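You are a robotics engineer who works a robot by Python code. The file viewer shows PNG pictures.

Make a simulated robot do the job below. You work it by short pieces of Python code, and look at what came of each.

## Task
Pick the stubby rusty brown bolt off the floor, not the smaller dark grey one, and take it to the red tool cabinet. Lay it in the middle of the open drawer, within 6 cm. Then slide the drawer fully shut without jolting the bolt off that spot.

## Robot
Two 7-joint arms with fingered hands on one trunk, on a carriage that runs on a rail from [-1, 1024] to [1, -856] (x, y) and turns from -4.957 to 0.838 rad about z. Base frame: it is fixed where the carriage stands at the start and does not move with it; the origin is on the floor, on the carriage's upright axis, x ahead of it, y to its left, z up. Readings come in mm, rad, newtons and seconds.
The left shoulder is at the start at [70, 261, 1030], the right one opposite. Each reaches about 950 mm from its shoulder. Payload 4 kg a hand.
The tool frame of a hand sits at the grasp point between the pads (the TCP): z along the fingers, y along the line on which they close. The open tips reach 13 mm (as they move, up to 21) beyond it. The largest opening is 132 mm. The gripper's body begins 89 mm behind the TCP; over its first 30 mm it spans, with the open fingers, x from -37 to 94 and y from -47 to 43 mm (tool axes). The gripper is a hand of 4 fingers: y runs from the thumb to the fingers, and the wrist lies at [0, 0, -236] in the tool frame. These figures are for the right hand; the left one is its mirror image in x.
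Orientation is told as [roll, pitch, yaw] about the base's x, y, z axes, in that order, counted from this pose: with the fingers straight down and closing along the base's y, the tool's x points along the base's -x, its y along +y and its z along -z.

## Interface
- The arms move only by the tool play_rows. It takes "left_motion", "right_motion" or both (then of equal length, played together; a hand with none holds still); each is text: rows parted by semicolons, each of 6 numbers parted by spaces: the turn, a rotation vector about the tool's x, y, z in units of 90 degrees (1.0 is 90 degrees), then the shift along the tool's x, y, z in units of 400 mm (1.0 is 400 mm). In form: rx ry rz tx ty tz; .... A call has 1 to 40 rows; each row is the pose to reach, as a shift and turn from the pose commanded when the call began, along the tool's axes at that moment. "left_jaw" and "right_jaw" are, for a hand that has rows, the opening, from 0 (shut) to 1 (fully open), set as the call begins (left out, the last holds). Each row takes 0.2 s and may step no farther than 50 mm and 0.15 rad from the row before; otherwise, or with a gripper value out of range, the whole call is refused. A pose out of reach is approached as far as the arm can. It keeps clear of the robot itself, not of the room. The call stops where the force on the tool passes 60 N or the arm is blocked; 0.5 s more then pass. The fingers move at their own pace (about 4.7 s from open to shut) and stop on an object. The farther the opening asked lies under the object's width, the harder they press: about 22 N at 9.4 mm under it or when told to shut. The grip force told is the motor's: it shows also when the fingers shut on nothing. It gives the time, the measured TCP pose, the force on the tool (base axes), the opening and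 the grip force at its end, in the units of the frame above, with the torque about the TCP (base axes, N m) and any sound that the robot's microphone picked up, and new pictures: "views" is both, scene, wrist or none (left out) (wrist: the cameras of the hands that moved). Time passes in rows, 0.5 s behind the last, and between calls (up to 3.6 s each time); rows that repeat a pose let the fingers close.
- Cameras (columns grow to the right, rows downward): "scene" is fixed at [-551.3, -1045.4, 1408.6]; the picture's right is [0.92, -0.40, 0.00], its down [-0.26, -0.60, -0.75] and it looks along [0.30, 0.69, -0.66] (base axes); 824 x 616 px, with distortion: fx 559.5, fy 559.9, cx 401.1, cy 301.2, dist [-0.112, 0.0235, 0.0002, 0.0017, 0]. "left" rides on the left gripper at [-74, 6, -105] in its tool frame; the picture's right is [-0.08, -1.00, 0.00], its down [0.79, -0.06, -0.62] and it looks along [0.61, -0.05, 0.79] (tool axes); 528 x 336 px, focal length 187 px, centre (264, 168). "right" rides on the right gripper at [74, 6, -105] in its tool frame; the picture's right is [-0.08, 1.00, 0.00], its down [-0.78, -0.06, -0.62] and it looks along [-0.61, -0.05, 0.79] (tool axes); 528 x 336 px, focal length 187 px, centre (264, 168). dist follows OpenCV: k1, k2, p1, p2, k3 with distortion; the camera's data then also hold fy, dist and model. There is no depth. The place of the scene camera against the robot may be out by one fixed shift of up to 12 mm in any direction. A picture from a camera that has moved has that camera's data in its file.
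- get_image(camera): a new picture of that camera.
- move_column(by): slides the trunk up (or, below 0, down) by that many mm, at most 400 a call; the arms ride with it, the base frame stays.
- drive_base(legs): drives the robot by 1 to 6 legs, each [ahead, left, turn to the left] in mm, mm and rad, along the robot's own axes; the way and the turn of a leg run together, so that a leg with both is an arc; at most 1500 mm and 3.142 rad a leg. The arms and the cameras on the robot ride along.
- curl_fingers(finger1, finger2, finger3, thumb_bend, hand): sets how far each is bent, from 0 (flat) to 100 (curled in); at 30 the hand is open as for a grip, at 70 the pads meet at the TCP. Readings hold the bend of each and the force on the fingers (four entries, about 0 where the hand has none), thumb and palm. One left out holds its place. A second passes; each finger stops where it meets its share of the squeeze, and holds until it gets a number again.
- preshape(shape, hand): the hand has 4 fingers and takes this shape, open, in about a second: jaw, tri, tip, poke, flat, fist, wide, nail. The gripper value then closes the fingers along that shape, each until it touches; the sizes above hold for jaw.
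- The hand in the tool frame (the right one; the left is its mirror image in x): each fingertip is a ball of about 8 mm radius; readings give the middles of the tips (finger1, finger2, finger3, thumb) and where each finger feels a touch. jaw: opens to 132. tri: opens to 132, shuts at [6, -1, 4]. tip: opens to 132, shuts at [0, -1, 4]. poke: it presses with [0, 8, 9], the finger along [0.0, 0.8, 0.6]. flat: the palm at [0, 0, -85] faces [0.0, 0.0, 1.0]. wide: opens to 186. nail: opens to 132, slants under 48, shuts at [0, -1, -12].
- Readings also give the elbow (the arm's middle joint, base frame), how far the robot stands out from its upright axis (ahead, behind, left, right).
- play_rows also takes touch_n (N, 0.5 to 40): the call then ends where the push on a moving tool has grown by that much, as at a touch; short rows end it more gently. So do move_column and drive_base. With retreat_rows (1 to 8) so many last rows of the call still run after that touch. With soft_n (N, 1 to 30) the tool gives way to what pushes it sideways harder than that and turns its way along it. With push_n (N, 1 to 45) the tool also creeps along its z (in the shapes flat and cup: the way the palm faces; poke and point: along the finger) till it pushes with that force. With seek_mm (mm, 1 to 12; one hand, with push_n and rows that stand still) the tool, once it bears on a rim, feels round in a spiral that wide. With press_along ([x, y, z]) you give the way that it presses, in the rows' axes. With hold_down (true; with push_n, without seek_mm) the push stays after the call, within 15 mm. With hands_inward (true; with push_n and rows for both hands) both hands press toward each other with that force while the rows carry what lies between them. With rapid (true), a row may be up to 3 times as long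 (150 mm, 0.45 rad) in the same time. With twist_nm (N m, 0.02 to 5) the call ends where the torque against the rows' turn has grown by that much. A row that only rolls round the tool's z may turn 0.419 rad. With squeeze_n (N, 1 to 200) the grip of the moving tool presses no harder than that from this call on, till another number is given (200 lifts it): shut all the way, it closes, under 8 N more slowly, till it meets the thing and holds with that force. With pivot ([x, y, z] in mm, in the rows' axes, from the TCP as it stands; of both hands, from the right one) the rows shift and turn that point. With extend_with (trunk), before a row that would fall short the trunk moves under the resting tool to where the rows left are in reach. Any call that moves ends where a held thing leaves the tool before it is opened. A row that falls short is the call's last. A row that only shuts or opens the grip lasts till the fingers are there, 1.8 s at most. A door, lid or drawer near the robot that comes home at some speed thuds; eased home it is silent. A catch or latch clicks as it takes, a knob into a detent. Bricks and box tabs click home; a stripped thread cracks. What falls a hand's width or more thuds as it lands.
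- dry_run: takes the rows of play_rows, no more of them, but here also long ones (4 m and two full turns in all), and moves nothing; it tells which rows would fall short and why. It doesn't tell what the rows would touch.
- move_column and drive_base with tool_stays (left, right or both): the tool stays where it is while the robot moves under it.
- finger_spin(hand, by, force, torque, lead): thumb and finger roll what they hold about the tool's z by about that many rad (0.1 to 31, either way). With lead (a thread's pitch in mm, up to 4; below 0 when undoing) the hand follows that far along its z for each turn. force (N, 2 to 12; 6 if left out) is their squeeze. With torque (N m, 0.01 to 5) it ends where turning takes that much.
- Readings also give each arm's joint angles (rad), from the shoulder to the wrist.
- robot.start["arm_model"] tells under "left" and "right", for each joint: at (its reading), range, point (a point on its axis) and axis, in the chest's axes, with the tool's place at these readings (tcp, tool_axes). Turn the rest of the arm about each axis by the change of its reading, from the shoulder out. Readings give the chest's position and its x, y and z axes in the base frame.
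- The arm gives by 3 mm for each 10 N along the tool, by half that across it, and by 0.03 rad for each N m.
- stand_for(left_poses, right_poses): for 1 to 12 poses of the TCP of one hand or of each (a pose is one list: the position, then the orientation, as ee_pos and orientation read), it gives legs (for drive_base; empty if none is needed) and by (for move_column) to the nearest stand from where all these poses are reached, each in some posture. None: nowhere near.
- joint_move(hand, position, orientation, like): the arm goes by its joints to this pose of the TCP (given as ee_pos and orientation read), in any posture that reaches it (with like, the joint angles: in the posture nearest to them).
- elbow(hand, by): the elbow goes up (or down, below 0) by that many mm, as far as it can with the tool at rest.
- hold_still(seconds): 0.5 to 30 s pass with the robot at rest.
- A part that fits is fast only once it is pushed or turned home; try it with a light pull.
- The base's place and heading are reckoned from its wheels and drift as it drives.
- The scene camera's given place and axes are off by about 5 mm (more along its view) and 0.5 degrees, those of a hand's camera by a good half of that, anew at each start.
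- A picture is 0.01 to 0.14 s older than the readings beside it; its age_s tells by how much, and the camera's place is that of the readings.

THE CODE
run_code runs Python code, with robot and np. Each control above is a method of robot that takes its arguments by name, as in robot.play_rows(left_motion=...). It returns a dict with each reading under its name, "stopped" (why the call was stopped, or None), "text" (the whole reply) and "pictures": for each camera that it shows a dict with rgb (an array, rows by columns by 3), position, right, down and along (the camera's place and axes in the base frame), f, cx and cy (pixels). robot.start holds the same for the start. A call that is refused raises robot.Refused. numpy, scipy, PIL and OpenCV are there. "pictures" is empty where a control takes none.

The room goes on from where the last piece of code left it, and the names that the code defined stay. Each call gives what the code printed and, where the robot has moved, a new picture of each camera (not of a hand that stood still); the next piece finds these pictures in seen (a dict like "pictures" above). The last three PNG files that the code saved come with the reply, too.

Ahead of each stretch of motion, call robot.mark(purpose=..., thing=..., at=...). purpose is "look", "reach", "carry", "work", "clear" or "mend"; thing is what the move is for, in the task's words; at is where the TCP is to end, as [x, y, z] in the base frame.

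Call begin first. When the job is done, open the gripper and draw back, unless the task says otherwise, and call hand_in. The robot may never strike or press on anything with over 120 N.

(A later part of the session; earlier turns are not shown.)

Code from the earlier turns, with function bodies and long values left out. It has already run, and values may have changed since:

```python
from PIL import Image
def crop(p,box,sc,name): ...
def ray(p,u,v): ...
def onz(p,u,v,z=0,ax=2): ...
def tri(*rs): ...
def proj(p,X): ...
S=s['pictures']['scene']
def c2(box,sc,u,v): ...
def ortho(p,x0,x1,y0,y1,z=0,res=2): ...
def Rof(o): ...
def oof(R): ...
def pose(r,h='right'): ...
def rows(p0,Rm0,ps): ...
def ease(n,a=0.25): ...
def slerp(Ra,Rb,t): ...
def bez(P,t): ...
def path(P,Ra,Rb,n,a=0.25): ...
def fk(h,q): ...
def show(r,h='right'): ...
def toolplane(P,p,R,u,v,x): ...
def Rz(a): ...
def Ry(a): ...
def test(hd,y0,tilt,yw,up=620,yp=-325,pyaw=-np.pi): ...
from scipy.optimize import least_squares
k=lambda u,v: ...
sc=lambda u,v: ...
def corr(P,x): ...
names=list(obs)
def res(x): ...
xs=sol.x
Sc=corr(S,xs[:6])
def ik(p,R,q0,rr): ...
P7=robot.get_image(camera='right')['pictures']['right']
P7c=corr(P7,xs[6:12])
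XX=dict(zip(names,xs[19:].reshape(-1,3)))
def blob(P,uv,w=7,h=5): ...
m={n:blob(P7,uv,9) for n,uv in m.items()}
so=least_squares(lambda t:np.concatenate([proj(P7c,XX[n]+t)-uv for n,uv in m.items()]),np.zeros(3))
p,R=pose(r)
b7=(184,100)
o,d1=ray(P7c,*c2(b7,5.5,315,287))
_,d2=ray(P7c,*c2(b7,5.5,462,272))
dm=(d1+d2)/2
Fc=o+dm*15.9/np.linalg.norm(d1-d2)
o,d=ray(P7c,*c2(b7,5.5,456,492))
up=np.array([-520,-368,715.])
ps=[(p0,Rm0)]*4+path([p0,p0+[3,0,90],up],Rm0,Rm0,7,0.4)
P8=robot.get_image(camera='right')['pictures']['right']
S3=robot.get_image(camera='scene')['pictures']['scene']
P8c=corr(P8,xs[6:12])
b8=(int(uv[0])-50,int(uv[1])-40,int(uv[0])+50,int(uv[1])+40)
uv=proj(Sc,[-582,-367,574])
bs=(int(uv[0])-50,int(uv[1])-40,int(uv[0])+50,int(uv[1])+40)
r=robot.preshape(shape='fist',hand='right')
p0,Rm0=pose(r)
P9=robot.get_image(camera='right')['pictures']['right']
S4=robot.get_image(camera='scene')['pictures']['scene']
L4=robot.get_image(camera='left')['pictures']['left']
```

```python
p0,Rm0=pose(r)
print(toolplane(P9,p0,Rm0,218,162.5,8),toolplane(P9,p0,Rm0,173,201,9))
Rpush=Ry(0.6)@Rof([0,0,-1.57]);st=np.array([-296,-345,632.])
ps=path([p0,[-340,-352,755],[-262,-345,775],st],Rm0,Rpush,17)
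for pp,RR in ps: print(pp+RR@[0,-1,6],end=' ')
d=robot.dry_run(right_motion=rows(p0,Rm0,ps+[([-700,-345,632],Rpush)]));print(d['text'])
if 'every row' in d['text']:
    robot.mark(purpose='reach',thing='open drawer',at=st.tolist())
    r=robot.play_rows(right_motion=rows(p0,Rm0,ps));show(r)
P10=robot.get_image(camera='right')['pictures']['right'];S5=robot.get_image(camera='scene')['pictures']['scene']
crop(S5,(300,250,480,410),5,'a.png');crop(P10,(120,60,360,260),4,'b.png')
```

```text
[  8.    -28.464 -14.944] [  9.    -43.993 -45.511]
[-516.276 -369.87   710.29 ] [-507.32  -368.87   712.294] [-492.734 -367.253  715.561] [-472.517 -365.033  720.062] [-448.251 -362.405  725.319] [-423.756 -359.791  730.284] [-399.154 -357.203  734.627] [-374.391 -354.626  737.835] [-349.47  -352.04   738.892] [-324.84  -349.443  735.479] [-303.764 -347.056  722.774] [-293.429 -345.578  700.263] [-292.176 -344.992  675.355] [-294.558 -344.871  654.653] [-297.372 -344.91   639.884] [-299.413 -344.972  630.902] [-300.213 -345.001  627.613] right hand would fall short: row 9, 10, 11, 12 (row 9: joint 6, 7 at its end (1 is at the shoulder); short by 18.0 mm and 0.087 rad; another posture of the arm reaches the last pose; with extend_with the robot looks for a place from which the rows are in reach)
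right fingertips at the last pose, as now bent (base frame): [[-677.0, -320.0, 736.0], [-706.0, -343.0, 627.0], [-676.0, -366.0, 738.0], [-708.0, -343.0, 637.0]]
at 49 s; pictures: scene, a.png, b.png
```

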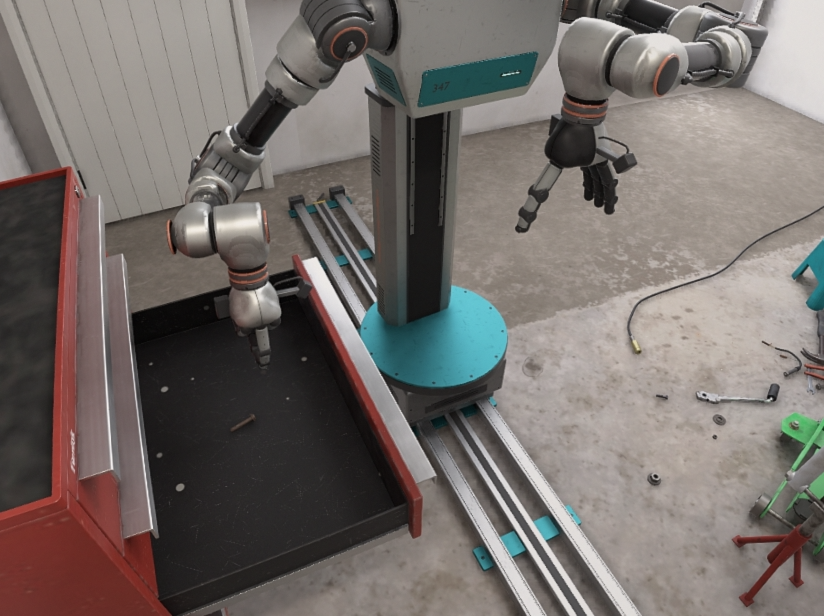

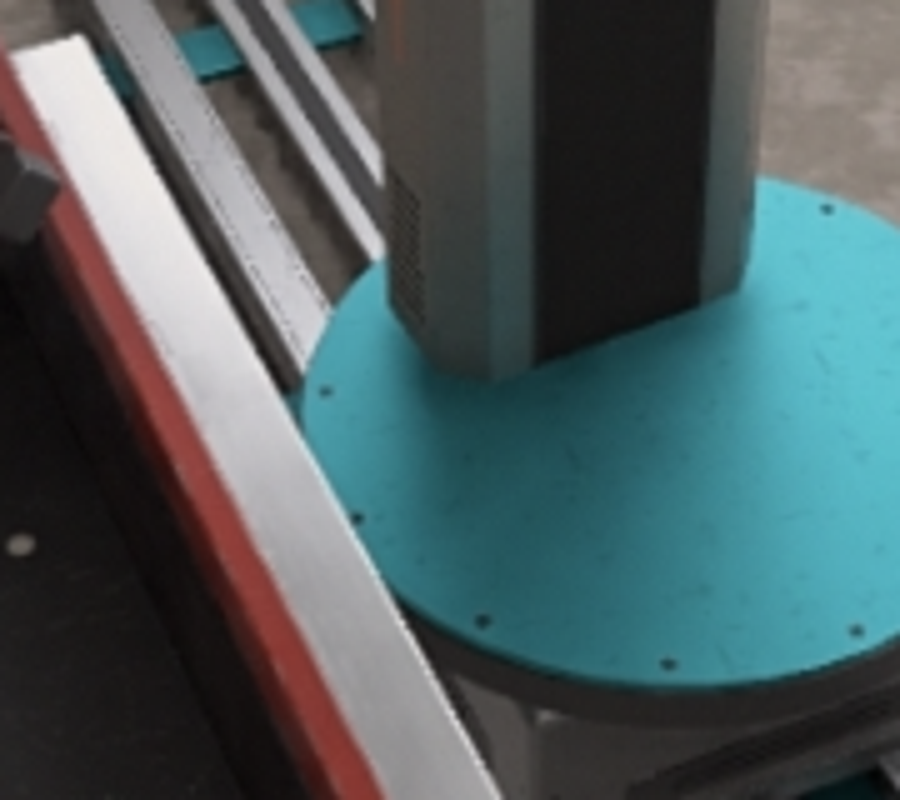

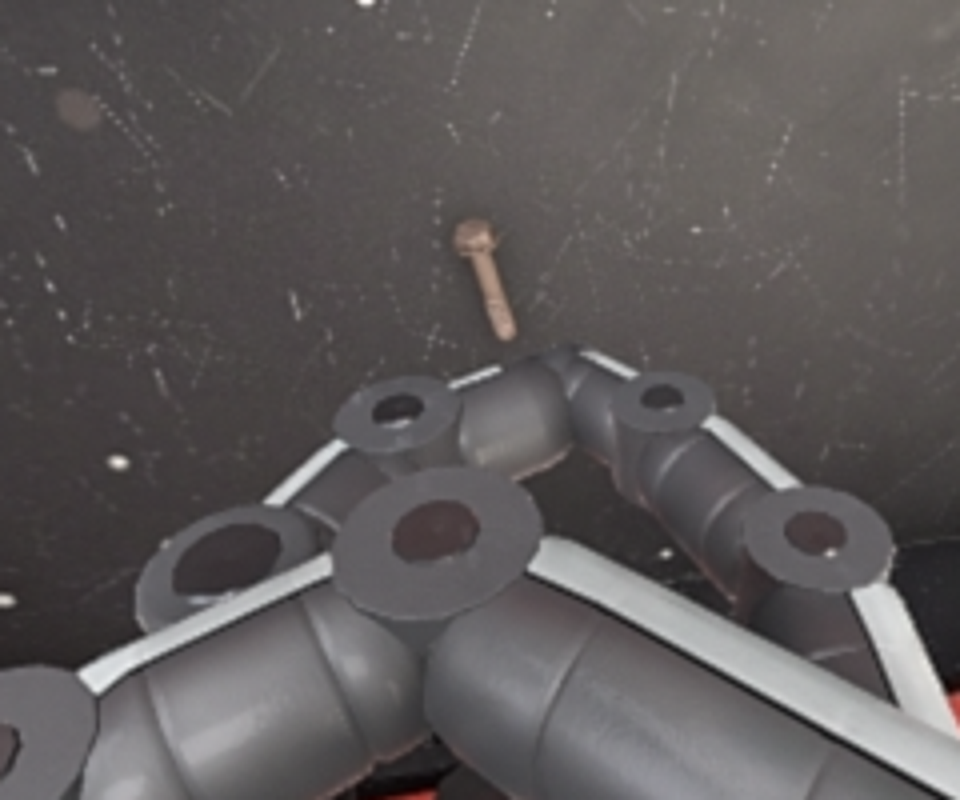

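```python
p0,Rm0=pose(r)
balls=[([0,-1.4,6.3],8),([0,-10,0],8),([0,-28.5,-15],11),([0,-44,-45.5],13),([0,14,-14],10),([0,32,-42],12)]
def clear(ps):
    m=1e9
    for (pa,Ra),(pb,Rb) in zip(ps,ps[1:]):
        for t in np.linspace(0,1,5):
            for c,rad in balls:
                X=pa*(1-t)+pb*t+slerp(Ra,Rb,t)@np.array(c)
                m=min(m,np.hypot(X[0]-np.clip(X[0],-392,-335),X[2]-np.clip(X[2],640,678))-rad)
    return m
done=False
for tilt in (0.55,0.45):
    st=np.array([-292,-367,632.]);Rpush=Ry(tilt)@Rof([0,0,-1.57]);n=18
    pp=[x[0] for x in path([p0,[-320,-368,725],[-268,-367,755],st],Rm0,Rm0,n)]
    ey=np.r_[ease(15,0.2),1,1,1];et=ease(n,0.3)**1.5
    ps=[(a,Ry(tilt*t)@slerp(Rm0,Rof([0,0,-1.57]),y)) for a,y,t in zip(pp,ey,et)]
    d=robot.dry_run(right_motion=rows(p0,Rm0,ps+[([-700,-367,632],Ry(0.62)@Rof([0,0,-1.57]))]));print(tilt,clear(ps),d['text'])
    if 'every row' in d['text'] and clear(ps)>10:
        robot.mark(purpose='reach',thing='open drawer',at=st.tolist())
        r=robot.play_rows(right_motion=rows(p0,Rm0,ps));show(r);break
P10=robot.get_image(camera='right')['pictures']['right'];S5=robot.get_image(camera='scene')['pictures']['scene']
crop(S5,(300,250,480,410),5,'a.png');crop(P10,(120,60,360,260),4,'b.png')
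```

```text
0.55 15.543367259052957 every row is in reach
right fingertips at the last pose, as now bent (base frame): [[-675.0, -342.0, 735.0], [-706.0, -365.0, 627.0], [-674.0, -388.0, 738.0], [-708.0, -365.0, 637.0]]
stopped: None
  time 52.6
  right_ee_pos [-292.5, -366.8, 631.3]
  right_orientation [-0.549, -0.007, -1.573]
  right_force [-0.1, 0.3, 0.3]
  right_wrist_torque [0.0, -0.03, -0.01]
  right_gripper_width 0.0
  right_finger_force 0.0
  right_shape fist
  right_bend [100.0, 77.0, 100.0, 60.0]
  right_finger forces [0.1, 0.1, 0.1, 0.1, 0.0, 0.0]
  right_fingertips [[23.3, -40.1, -98.9], [0.0, -11.0, 2.1], [-23.0, -39.7, -101.6], [0.1, -20.4, -3.8]]
  right_joint angles [0.579, 0.761, -1.225, 1.916, -2.578, 1.937, 2.695]
  right_elbow [-480.2, -266.7, 910.4]
  right joints allow a turn about the tool's z of [0.349, -6.283]
  trunk travel left (down, up) [-627.0, 313.0]
  robot x, y, heading [4.1, 0.4, -1.503]
  chest position [0.1, -0.3, 1149.9]
at 53 s; pictures: scene, right, a.png, b.png
```

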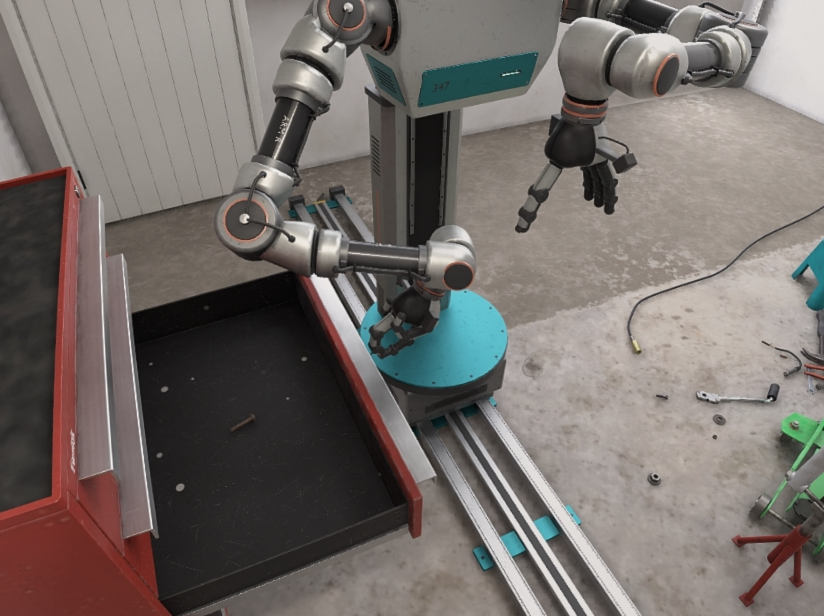

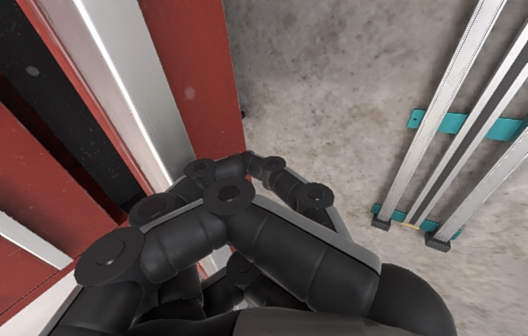

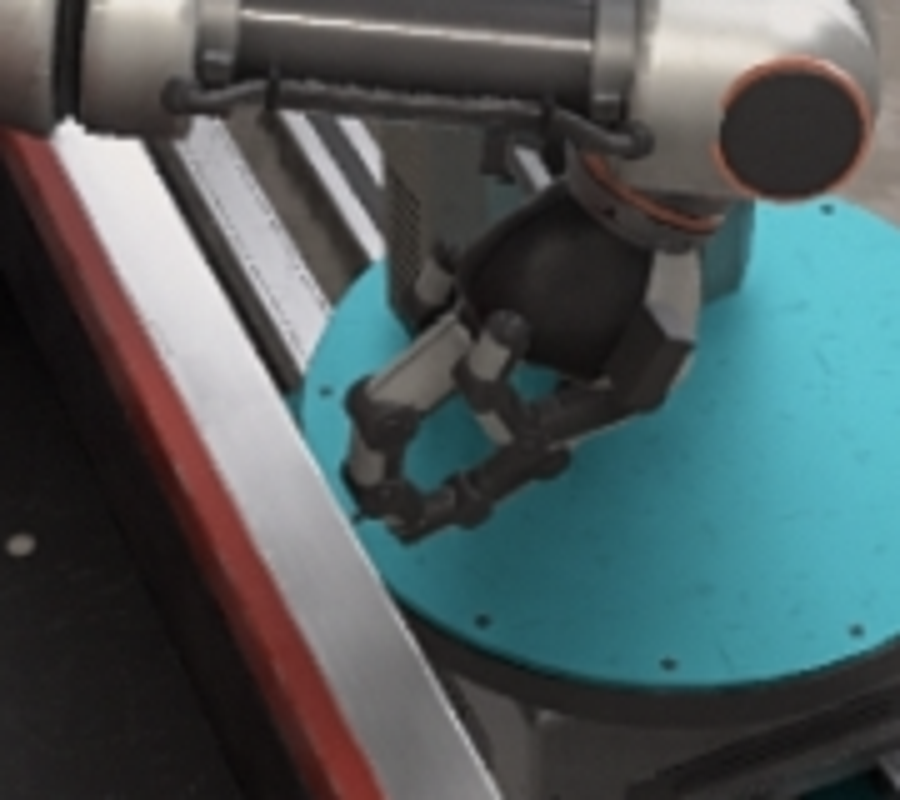

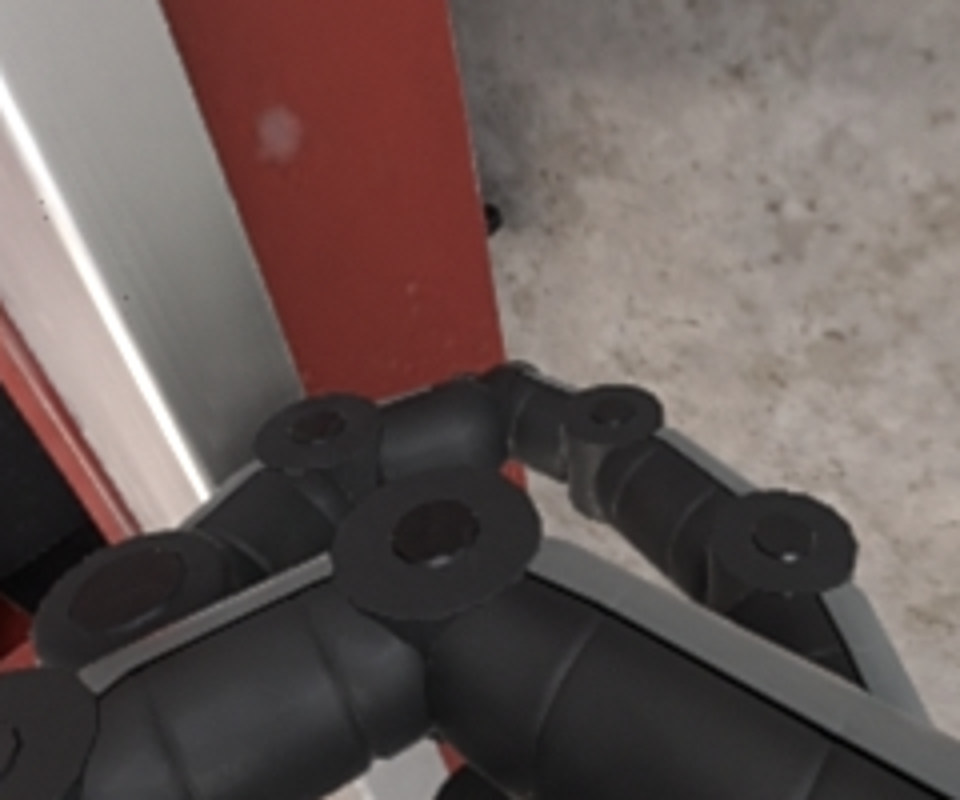

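```python
robot.mark(purpose='mend',thing='open drawer',at=r['right_ee_pos'])
r=robot.curl_fingers(finger2=70,thumb_bend=70,hand='right');show(r)
P11=robot.get_image(camera='right')['pictures']['right'];crop(P11,(120,60,360,260),4,'b.png')
Pc=corr(P10,xs[6:12])
o,d1=ray(Sc,316,257.5);_,d2=ray(Sc,435.5,476);n=np.cross(d1,d2)
for uv in [(5,95),(200,490)]:
    ol,dl=ray(Pc,*c2((120,60),4,*uv));X=ol+dl*((o-ol)@n)/(dl@n);print('top edge',X)
for uv in [(162,0),(300,390)]:print('low edge',onz(Pc,*c2((120,60),4,*uv),X[0],0))
```

```text
stopped: None
  time 53.9
  right_ee_pos [-292.6, -366.9, 631.3]
  right_orientation [-0.549, -0.007, -1.573]
  right_force [0.9, 0.4, -0.3]
  right_mean force [-0.22, -0.05, 0.05]
  right_wrist_torque [0.0, 0.01, 0.01]
  right_gripper_width 84.3
  right_finger_force 0.1
  right_shape fingers
  right_bend [100.0, 75.0, 100.0, 56.0]
  right_finger forces [0.0, 0.1, 0.0, 0.0, 0.0, 0.0]
  right_fingertips [[23.3, -40.1, -98.9], [0.2, -4.3, 1.3], [-23.0, -39.7, -101.6], [-0.5, -25.5, -2.8]]
  right_joint angles [0.579, 0.761, -1.225, 1.916, -2.578, 1.936, 2.693]
  right_elbow [-480.2, -266.7, 910.4]
  trunk travel left (down, up) [-627.0, 313.0]
  robot x, y, heading [4.1, 0.4, -1.503]
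  chest position [-0.0, -0.3, 1149.9]
top edge [-337.322 -309.149  675.018]
top edge [-337.762 -369.207  676.365]
low edge [-337.762 -303.616  651.637]
low edge [-337.762 -364.48   652.916]
at 54 s; pictures: scene, right, b.png
```

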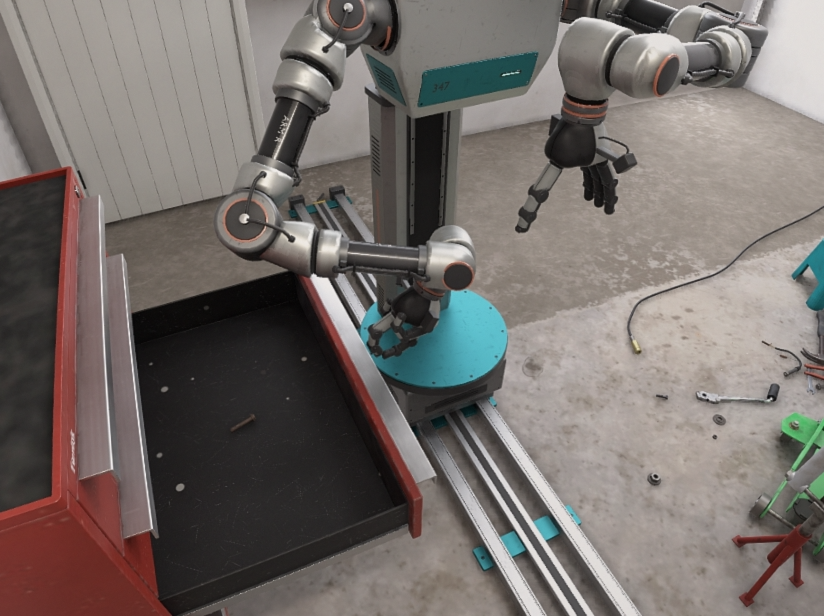

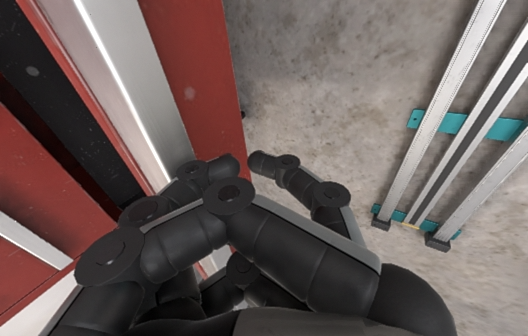

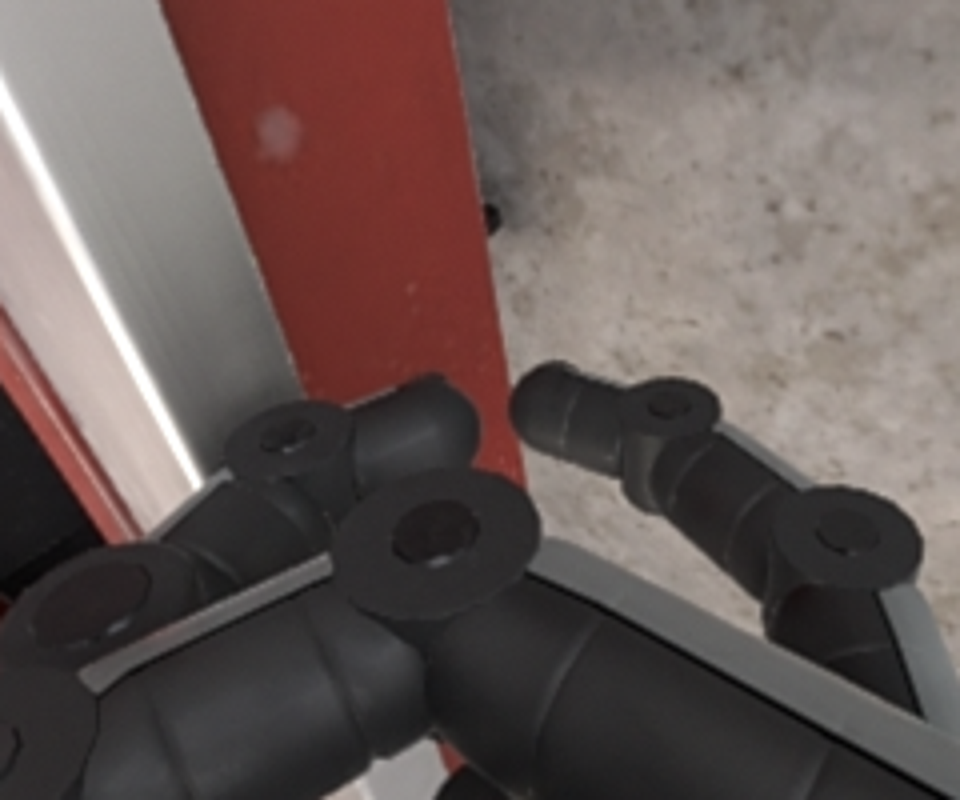

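```python
p0,Rm0=pose(r)
robot.mark(purpose='work',thing='open drawer',at=[-678,-367,629])
dx=np.cumsum([2,3,3,3,3,4]+[5]*10+[4,3,2,1])
ps=[(np.array([p0[0]-d,-367,max(629,p0[2]-d*.4)]),Rm0) for d in dx]
r=robot.play_rows(right_motion=rows(p0,Rm0,ps),touch_n=25);show(r)
P12=robot.get_image(camera='right')['pictures']['right'];S6=robot.get_image(camera='scene')['pictures']['scene']
crop(S6,(130,290,420,500),3.5,'a.png');crop(P12,(120,60,360,260),4,'b.png')
```

```text
stopped: None
  time 58.4
  right_ee_pos [-367.5, -366.5, 630.2]
  right_orientation [-0.552, -0.005, -1.573]
  right_force [3.6, 0.6, 0.4]
  right_wrist_torque [-0.02, 0.17, 0.02]
  right_gripper_width 86.7
  right_finger_force 2.0
  right_shape fingers
  right_bend [100.0, 68.0, 100.0, 70.0]
  right_finger forces [0.1, 0.1, 0.0, 0.0, 3.8, 0.0]
  right_fingertips [[23.3, -40.1, -98.9], [0.1, 10.9, 5.9], [-23.0, -39.7, -101.6], [0.1, -0.8, -7.6]]
  right_touch [None, None, None, [-0.3, -42.6, -26.2]]
  right_joint angles [0.548, 0.948, -1.201, 1.939, -2.559, 1.798, 2.616]
  right_elbow [-533.8, -243.8, 947.6]
  right joints allow a turn about the tool's z of [0.698, -6.109]
  trunk travel left (down, up) [-627.0, 313.0]
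  robot x, y, heading [4.1, 0.4, -1.503]
  chest position [0.9, -0.5, 1150.1]
at 58 s; pictures: scene, right, a.png, b.png
```

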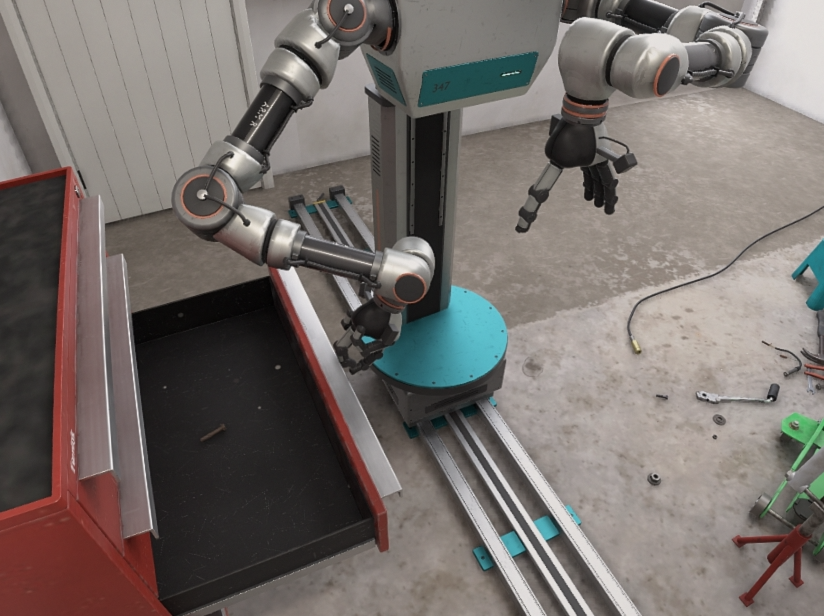

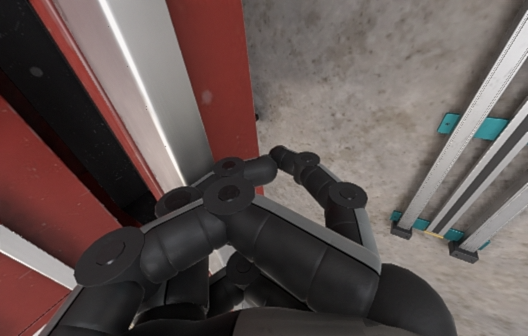

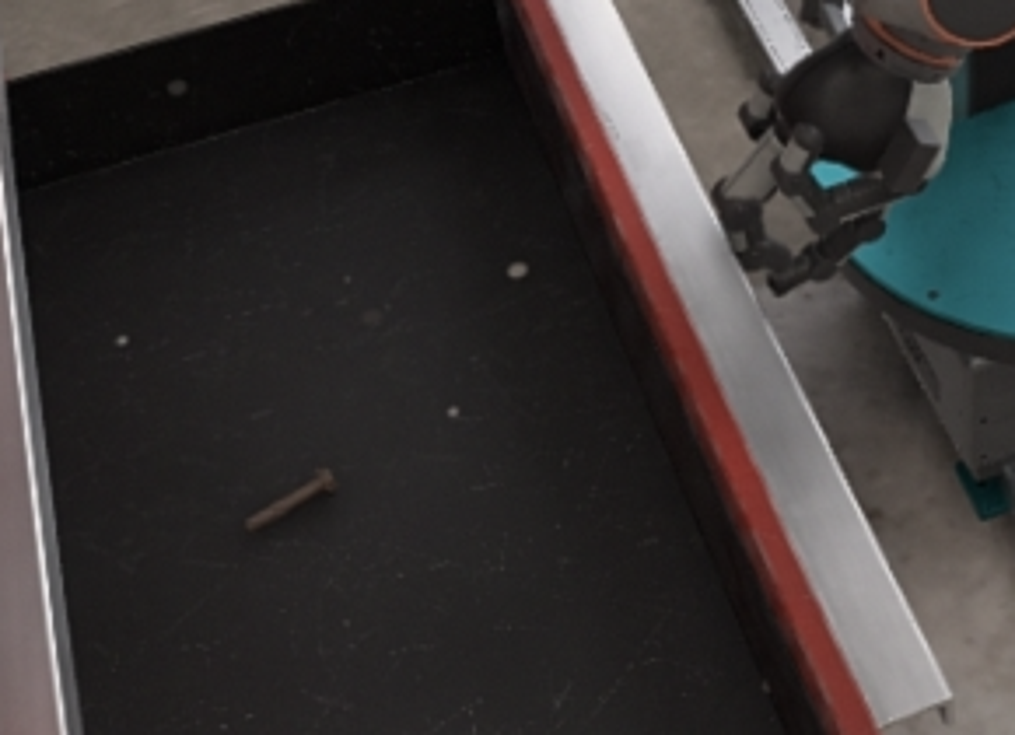

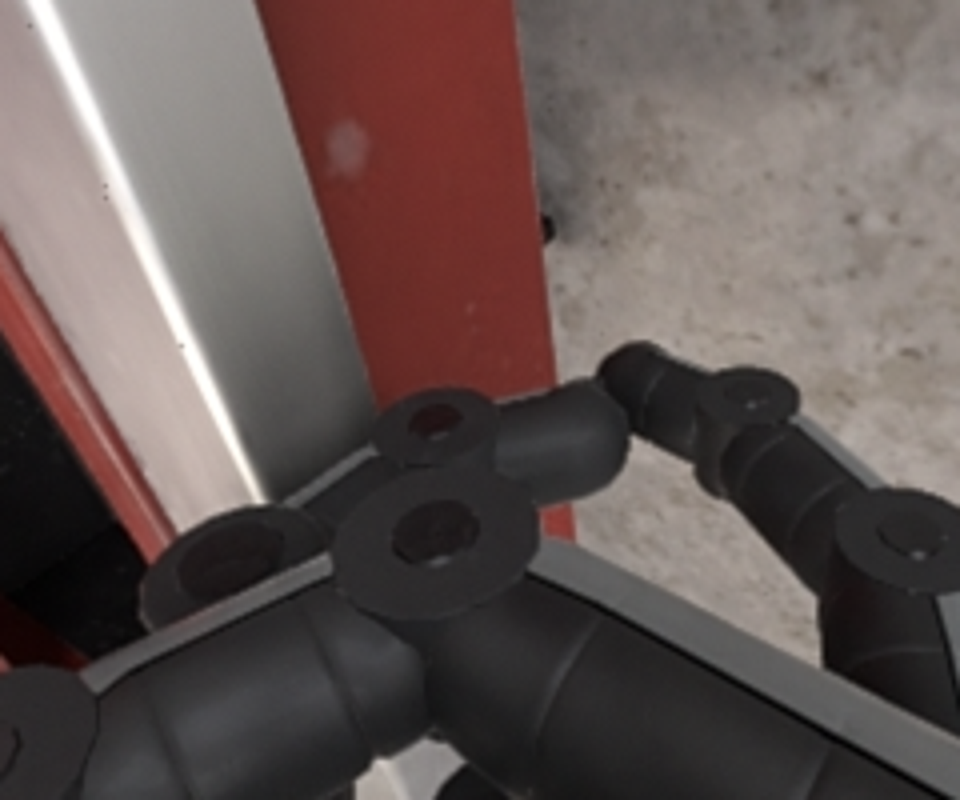

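```python
def rel(Sx,uvB,uvbolt):
    Sx=corr(Sx,xs[:6]);B=onz(Sx,*blob(Sx,uvB,4,4),567)
    u,v=map(int,uvbolt);a=Sx['rgb'][v-14:v+15,u-20:u+21].astype(float);w=np.clip(a[...,0]-np.median(a[...,0])-12,0,None)*(a[...,0]-a[...,2]>6)
    yy,xx=np.mgrid[-14:15,-20:21];b=onz(Sx,u+(w*xx).sum()/w.sum(),v+(w*yy).sum()/w.sum(),575);return B,b,b-B
a=rel(S3,(287.5,398.3),(242,423));b=rel(S6,(259,407.5),(213,433));print(a,b)
p0,Rm0=pose(r)
dx=np.cumsum([1.5,3,4.5]+[15]*19+[4.5,4,3.5,3]+[2.5]*4+[2]*5)
ps=[(np.array([p0[0]-d,-367,p0[2]-7*min(1,d/200)]),slerp(Rm0,Ry(0.6)@Rof([0,0,-1.57]),min(1,d/250))) for d in dx]
d=robot.dry_run(right_motion=rows(p0,Rm0,ps));print(len(ps),ps[-1][0],d['text'])
if np.linalg.norm(a[2]-b[2])<3 and 'every row' in d['text']:
    robot.mark(purpose='work',thing='open drawer',at=[-686,-367,623])
    r=robot.play_rows(right_motion=rows(p0,Rm0,ps),touch_n=10);show(r);print([l for l in r['text'].split('\n') if 'sound' in l or 'hear' in l])
P13=robot.get_image(camera='right')['pictures']['right'];S7=robot.get_image(camera='scene')['pictures']['scene']
crop(S7,(60,430,240,616),5,'a.png');crop(P13,(0,0,528,336),2,'b.png')
```

```text
(array([-489.167, -337.561,  567.   ]), array([-579.903, -365.629,  575.   ]), array([-90.736, -28.069,   8.   ])) (array([-544.653, -337.382,  567.   ]), array([-636.048, -365.985,  575.   ]), array([-91.395, -28.603,   8.   ]))
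35 [-696.5 -367.   623.2] every row is in reach
right fingertips at the last pose, as now bent (base frame): [[-676.0, -344.0, 726.0], [-693.0, -367.0, 610.0], [-675.0, -390.0, 728.0], [-695.0, -367.0, 629.0]]
stopped: stopped in row 32 (right hand): the force on the tool changed by as much as was asked; the commanded pose now lies on the row's line, as far along as the tool got
  time 72.8
  right_ee_pos [-684.3, -367.0, 621.9]
  right_orientation [-0.608, 0.005, -1.575]
  right_force [2.8, 0.5, -0.7]
  right_wrist_torque [0.01, 0.16, -0.05]
  right_gripper_width 86.4
  right_finger_force 1.4
  right_shape fingers
  right_bend [100.0, 68.0, 100.0, 70.0]
  right_finger forces [0.1, 0.0, 0.1, 0.0, 2.9, 0.0]
  right_fingertips [[23.3, -40.1, -98.9], [-0.2, 10.1, 7.1], [-23.0, -39.7, -101.6], [0.1, -0.8, -7.6]]
  right_touch [None, None, None, [0.0, -48.4, -31.8]]
  right_joint angles [0.407, 1.393, -1.14, 1.513, -2.416, 1.098, 2.175]
  right_elbow [-613.1, -157.3, 1071.2]
  right joints allow a turn about the tool's z of [0.873, -5.236]
  trunk travel left (down, up) [-628.0, 312.0]
  robot x, y, heading [4.1, 0.4, -1.503]
  chest position [1.1, -0.4, 1150.1]
['heard: click']
at 73 s; pictures: scene, right, a.png, b.png
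```

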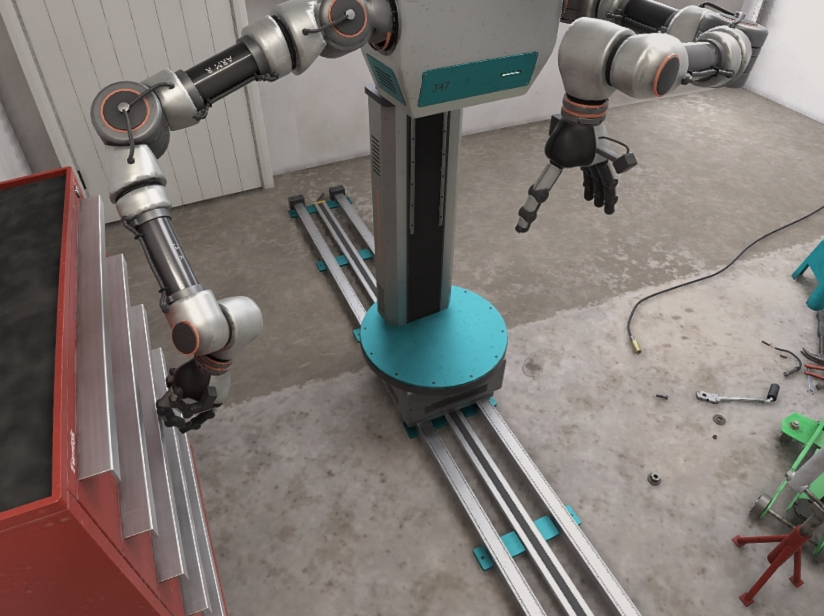

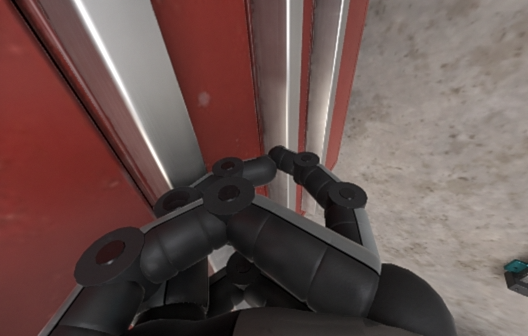

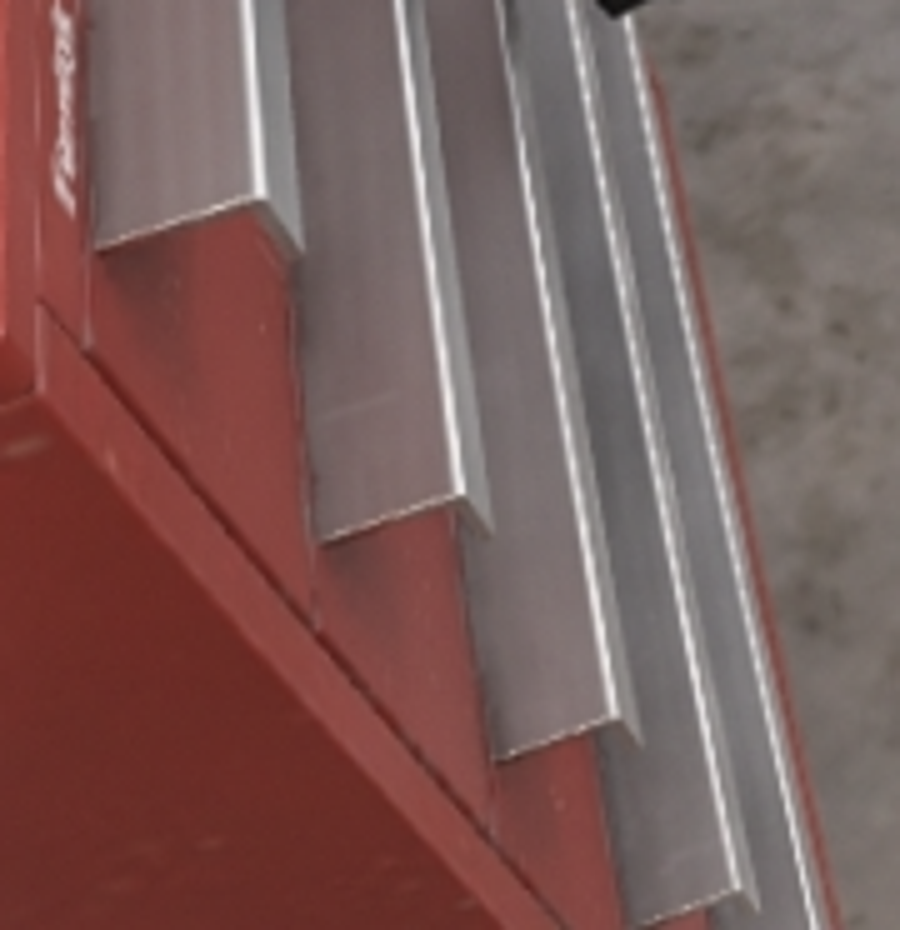

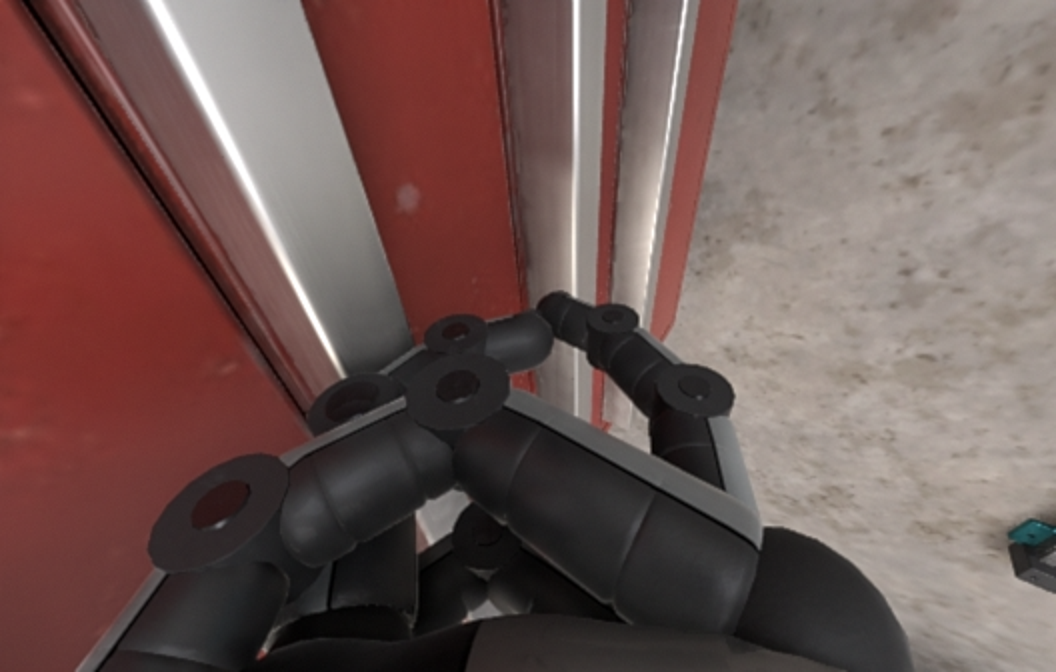

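```python
p0,Rm0=pose(r)
end=np.array([-500,-367,670.])
robot.mark(purpose='clear',thing='red tool cabinet',at=end.tolist())
ps=path([p0,p0+[100,0,0],end],Rm0,Ry(0.35)@Rof([0,0,-1.57]),8,0.35)
r=robot.play_rows(right_motion=rows(p0,Rm0,ps));print(r['stopped'],[l for l in r['text'].split('\n') if 'hear' in l])
r=robot.preshape(shape='jaw',hand='right');show(r)
S8=robot.get_image(camera='scene')['pictures']['scene']
crop(S8,(60,430,240,616),5,'a.png')
Image.fromarray(np.vstack([S['rgb'][375:450,640:740],S8['rgb'][375:450,640:740]])).resize((600,900),Image.BICUBIC).save('b.png')
for uv in [(257,198),(458,494),(614,717),(738,889)]:print(onz(Sc,*c2((60,430),5,*uv),-659,1))
```

```text
None []
stopped: None
  time 75.8
  right_ee_pos [-503.2, -365.9, 671.7]
  right_orientation [-0.338, -0.002, -1.569]
  right_force [0.8, -0.6, 0.2]
  right_wrist_torque [-0.04, 0.0, -0.03]
  right_gripper_width 130.6
  right_finger_force 0.1
  right_shape jaw
  right_bend [38.0, 34.0, 37.0, 30.0]
  right_finger forces [0.0, 0.0, 0.0, 0.0, 0.0, 0.1]
  right_fingertips [[23.2, 60.4, 9.6], [0.2, 67.8, 6.5], [-23.5, 61.6, 10.0], [-0.1, -70.9, 4.8]]
  right_joint angles [0.443, 1.408, -1.051, 1.923, -2.239, 1.288, 2.313]
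  right_elbow [-611.9, -163.1, 1077.2]
  trunk travel left (down, up) [-628.0, 312.0]
  robot x, y, heading [4.1, 0.4, -1.503]
  chest position [0.5, -0.4, 1150.1]
[-706.885 -659.     929.35 ]
[-706.941 -659.     803.323]
[-707.046 -659.     676.855]
[-706.955 -659.     550.618]
at 76 s; pictures: scene, right, a.png, b.png
```

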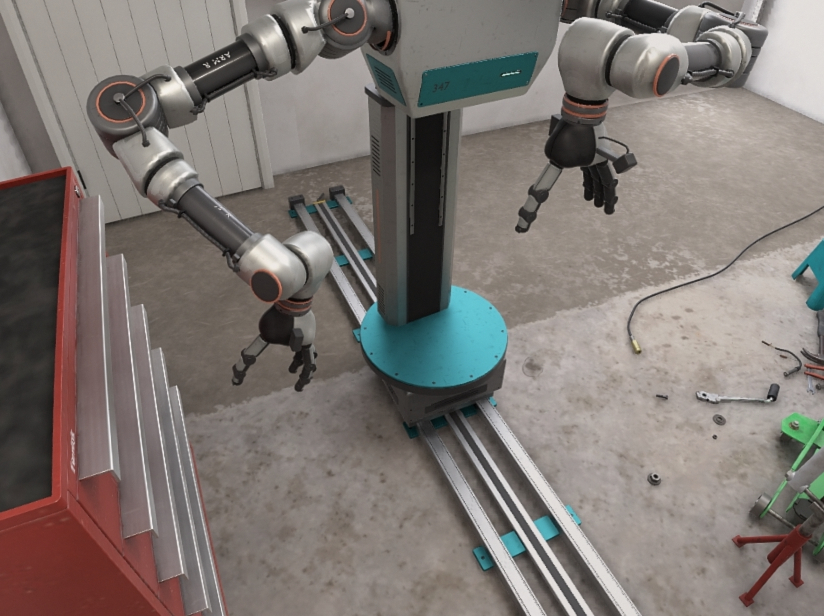

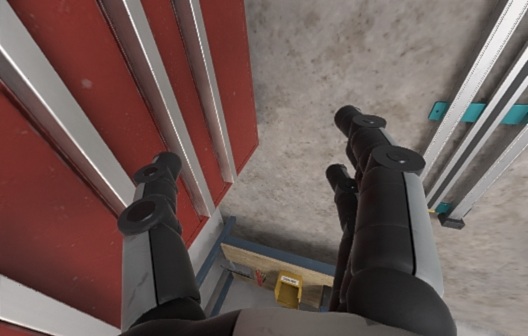

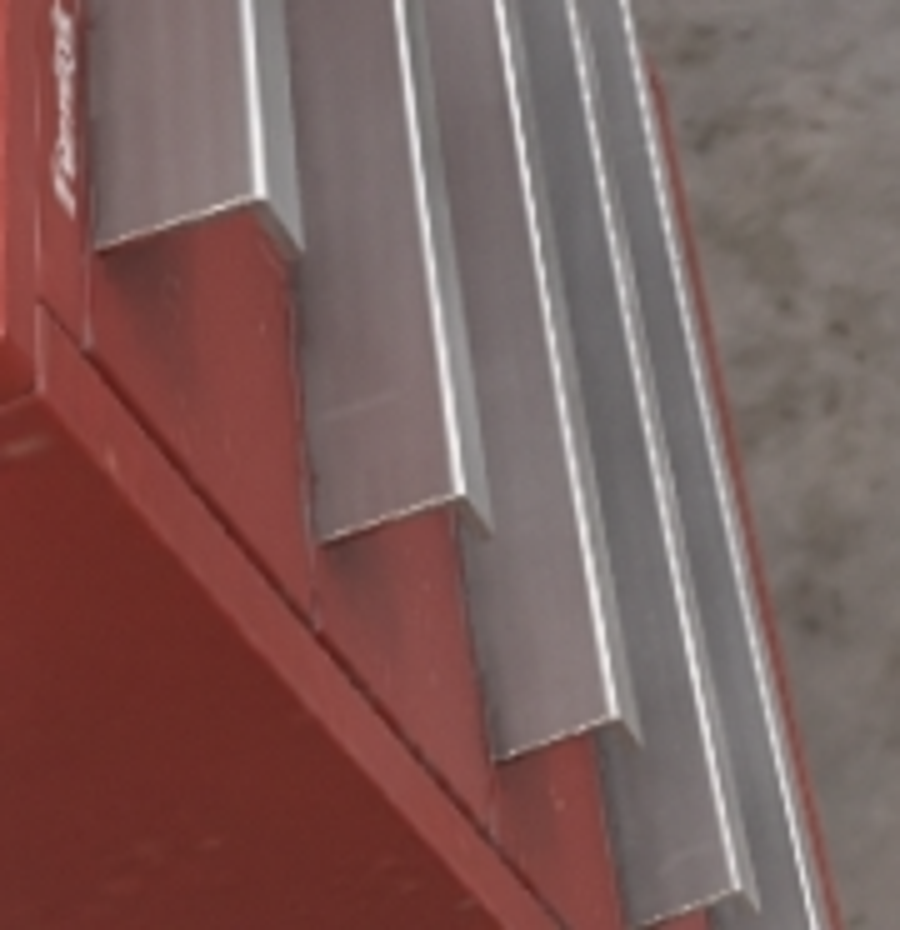

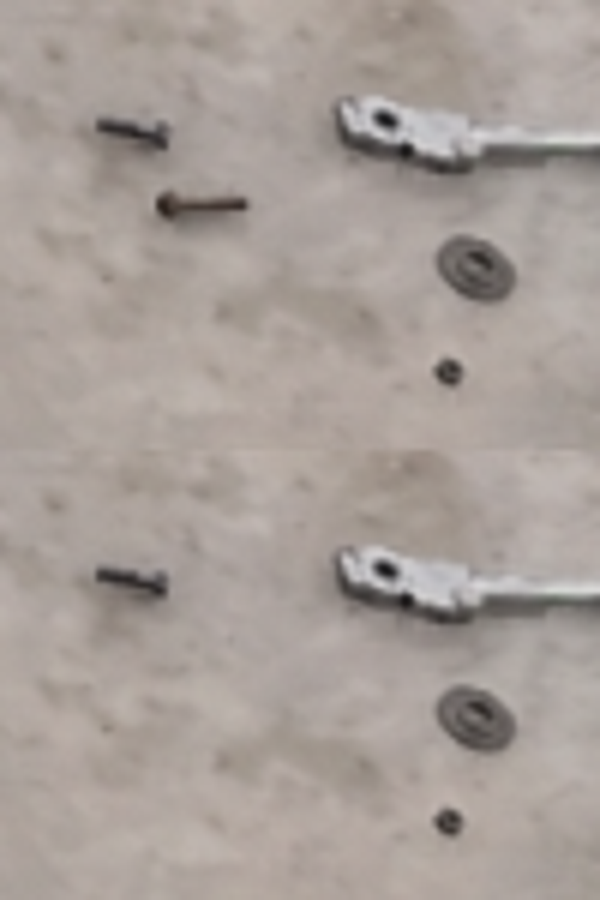

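Request:
hand_in()

```text
Handed in.
```

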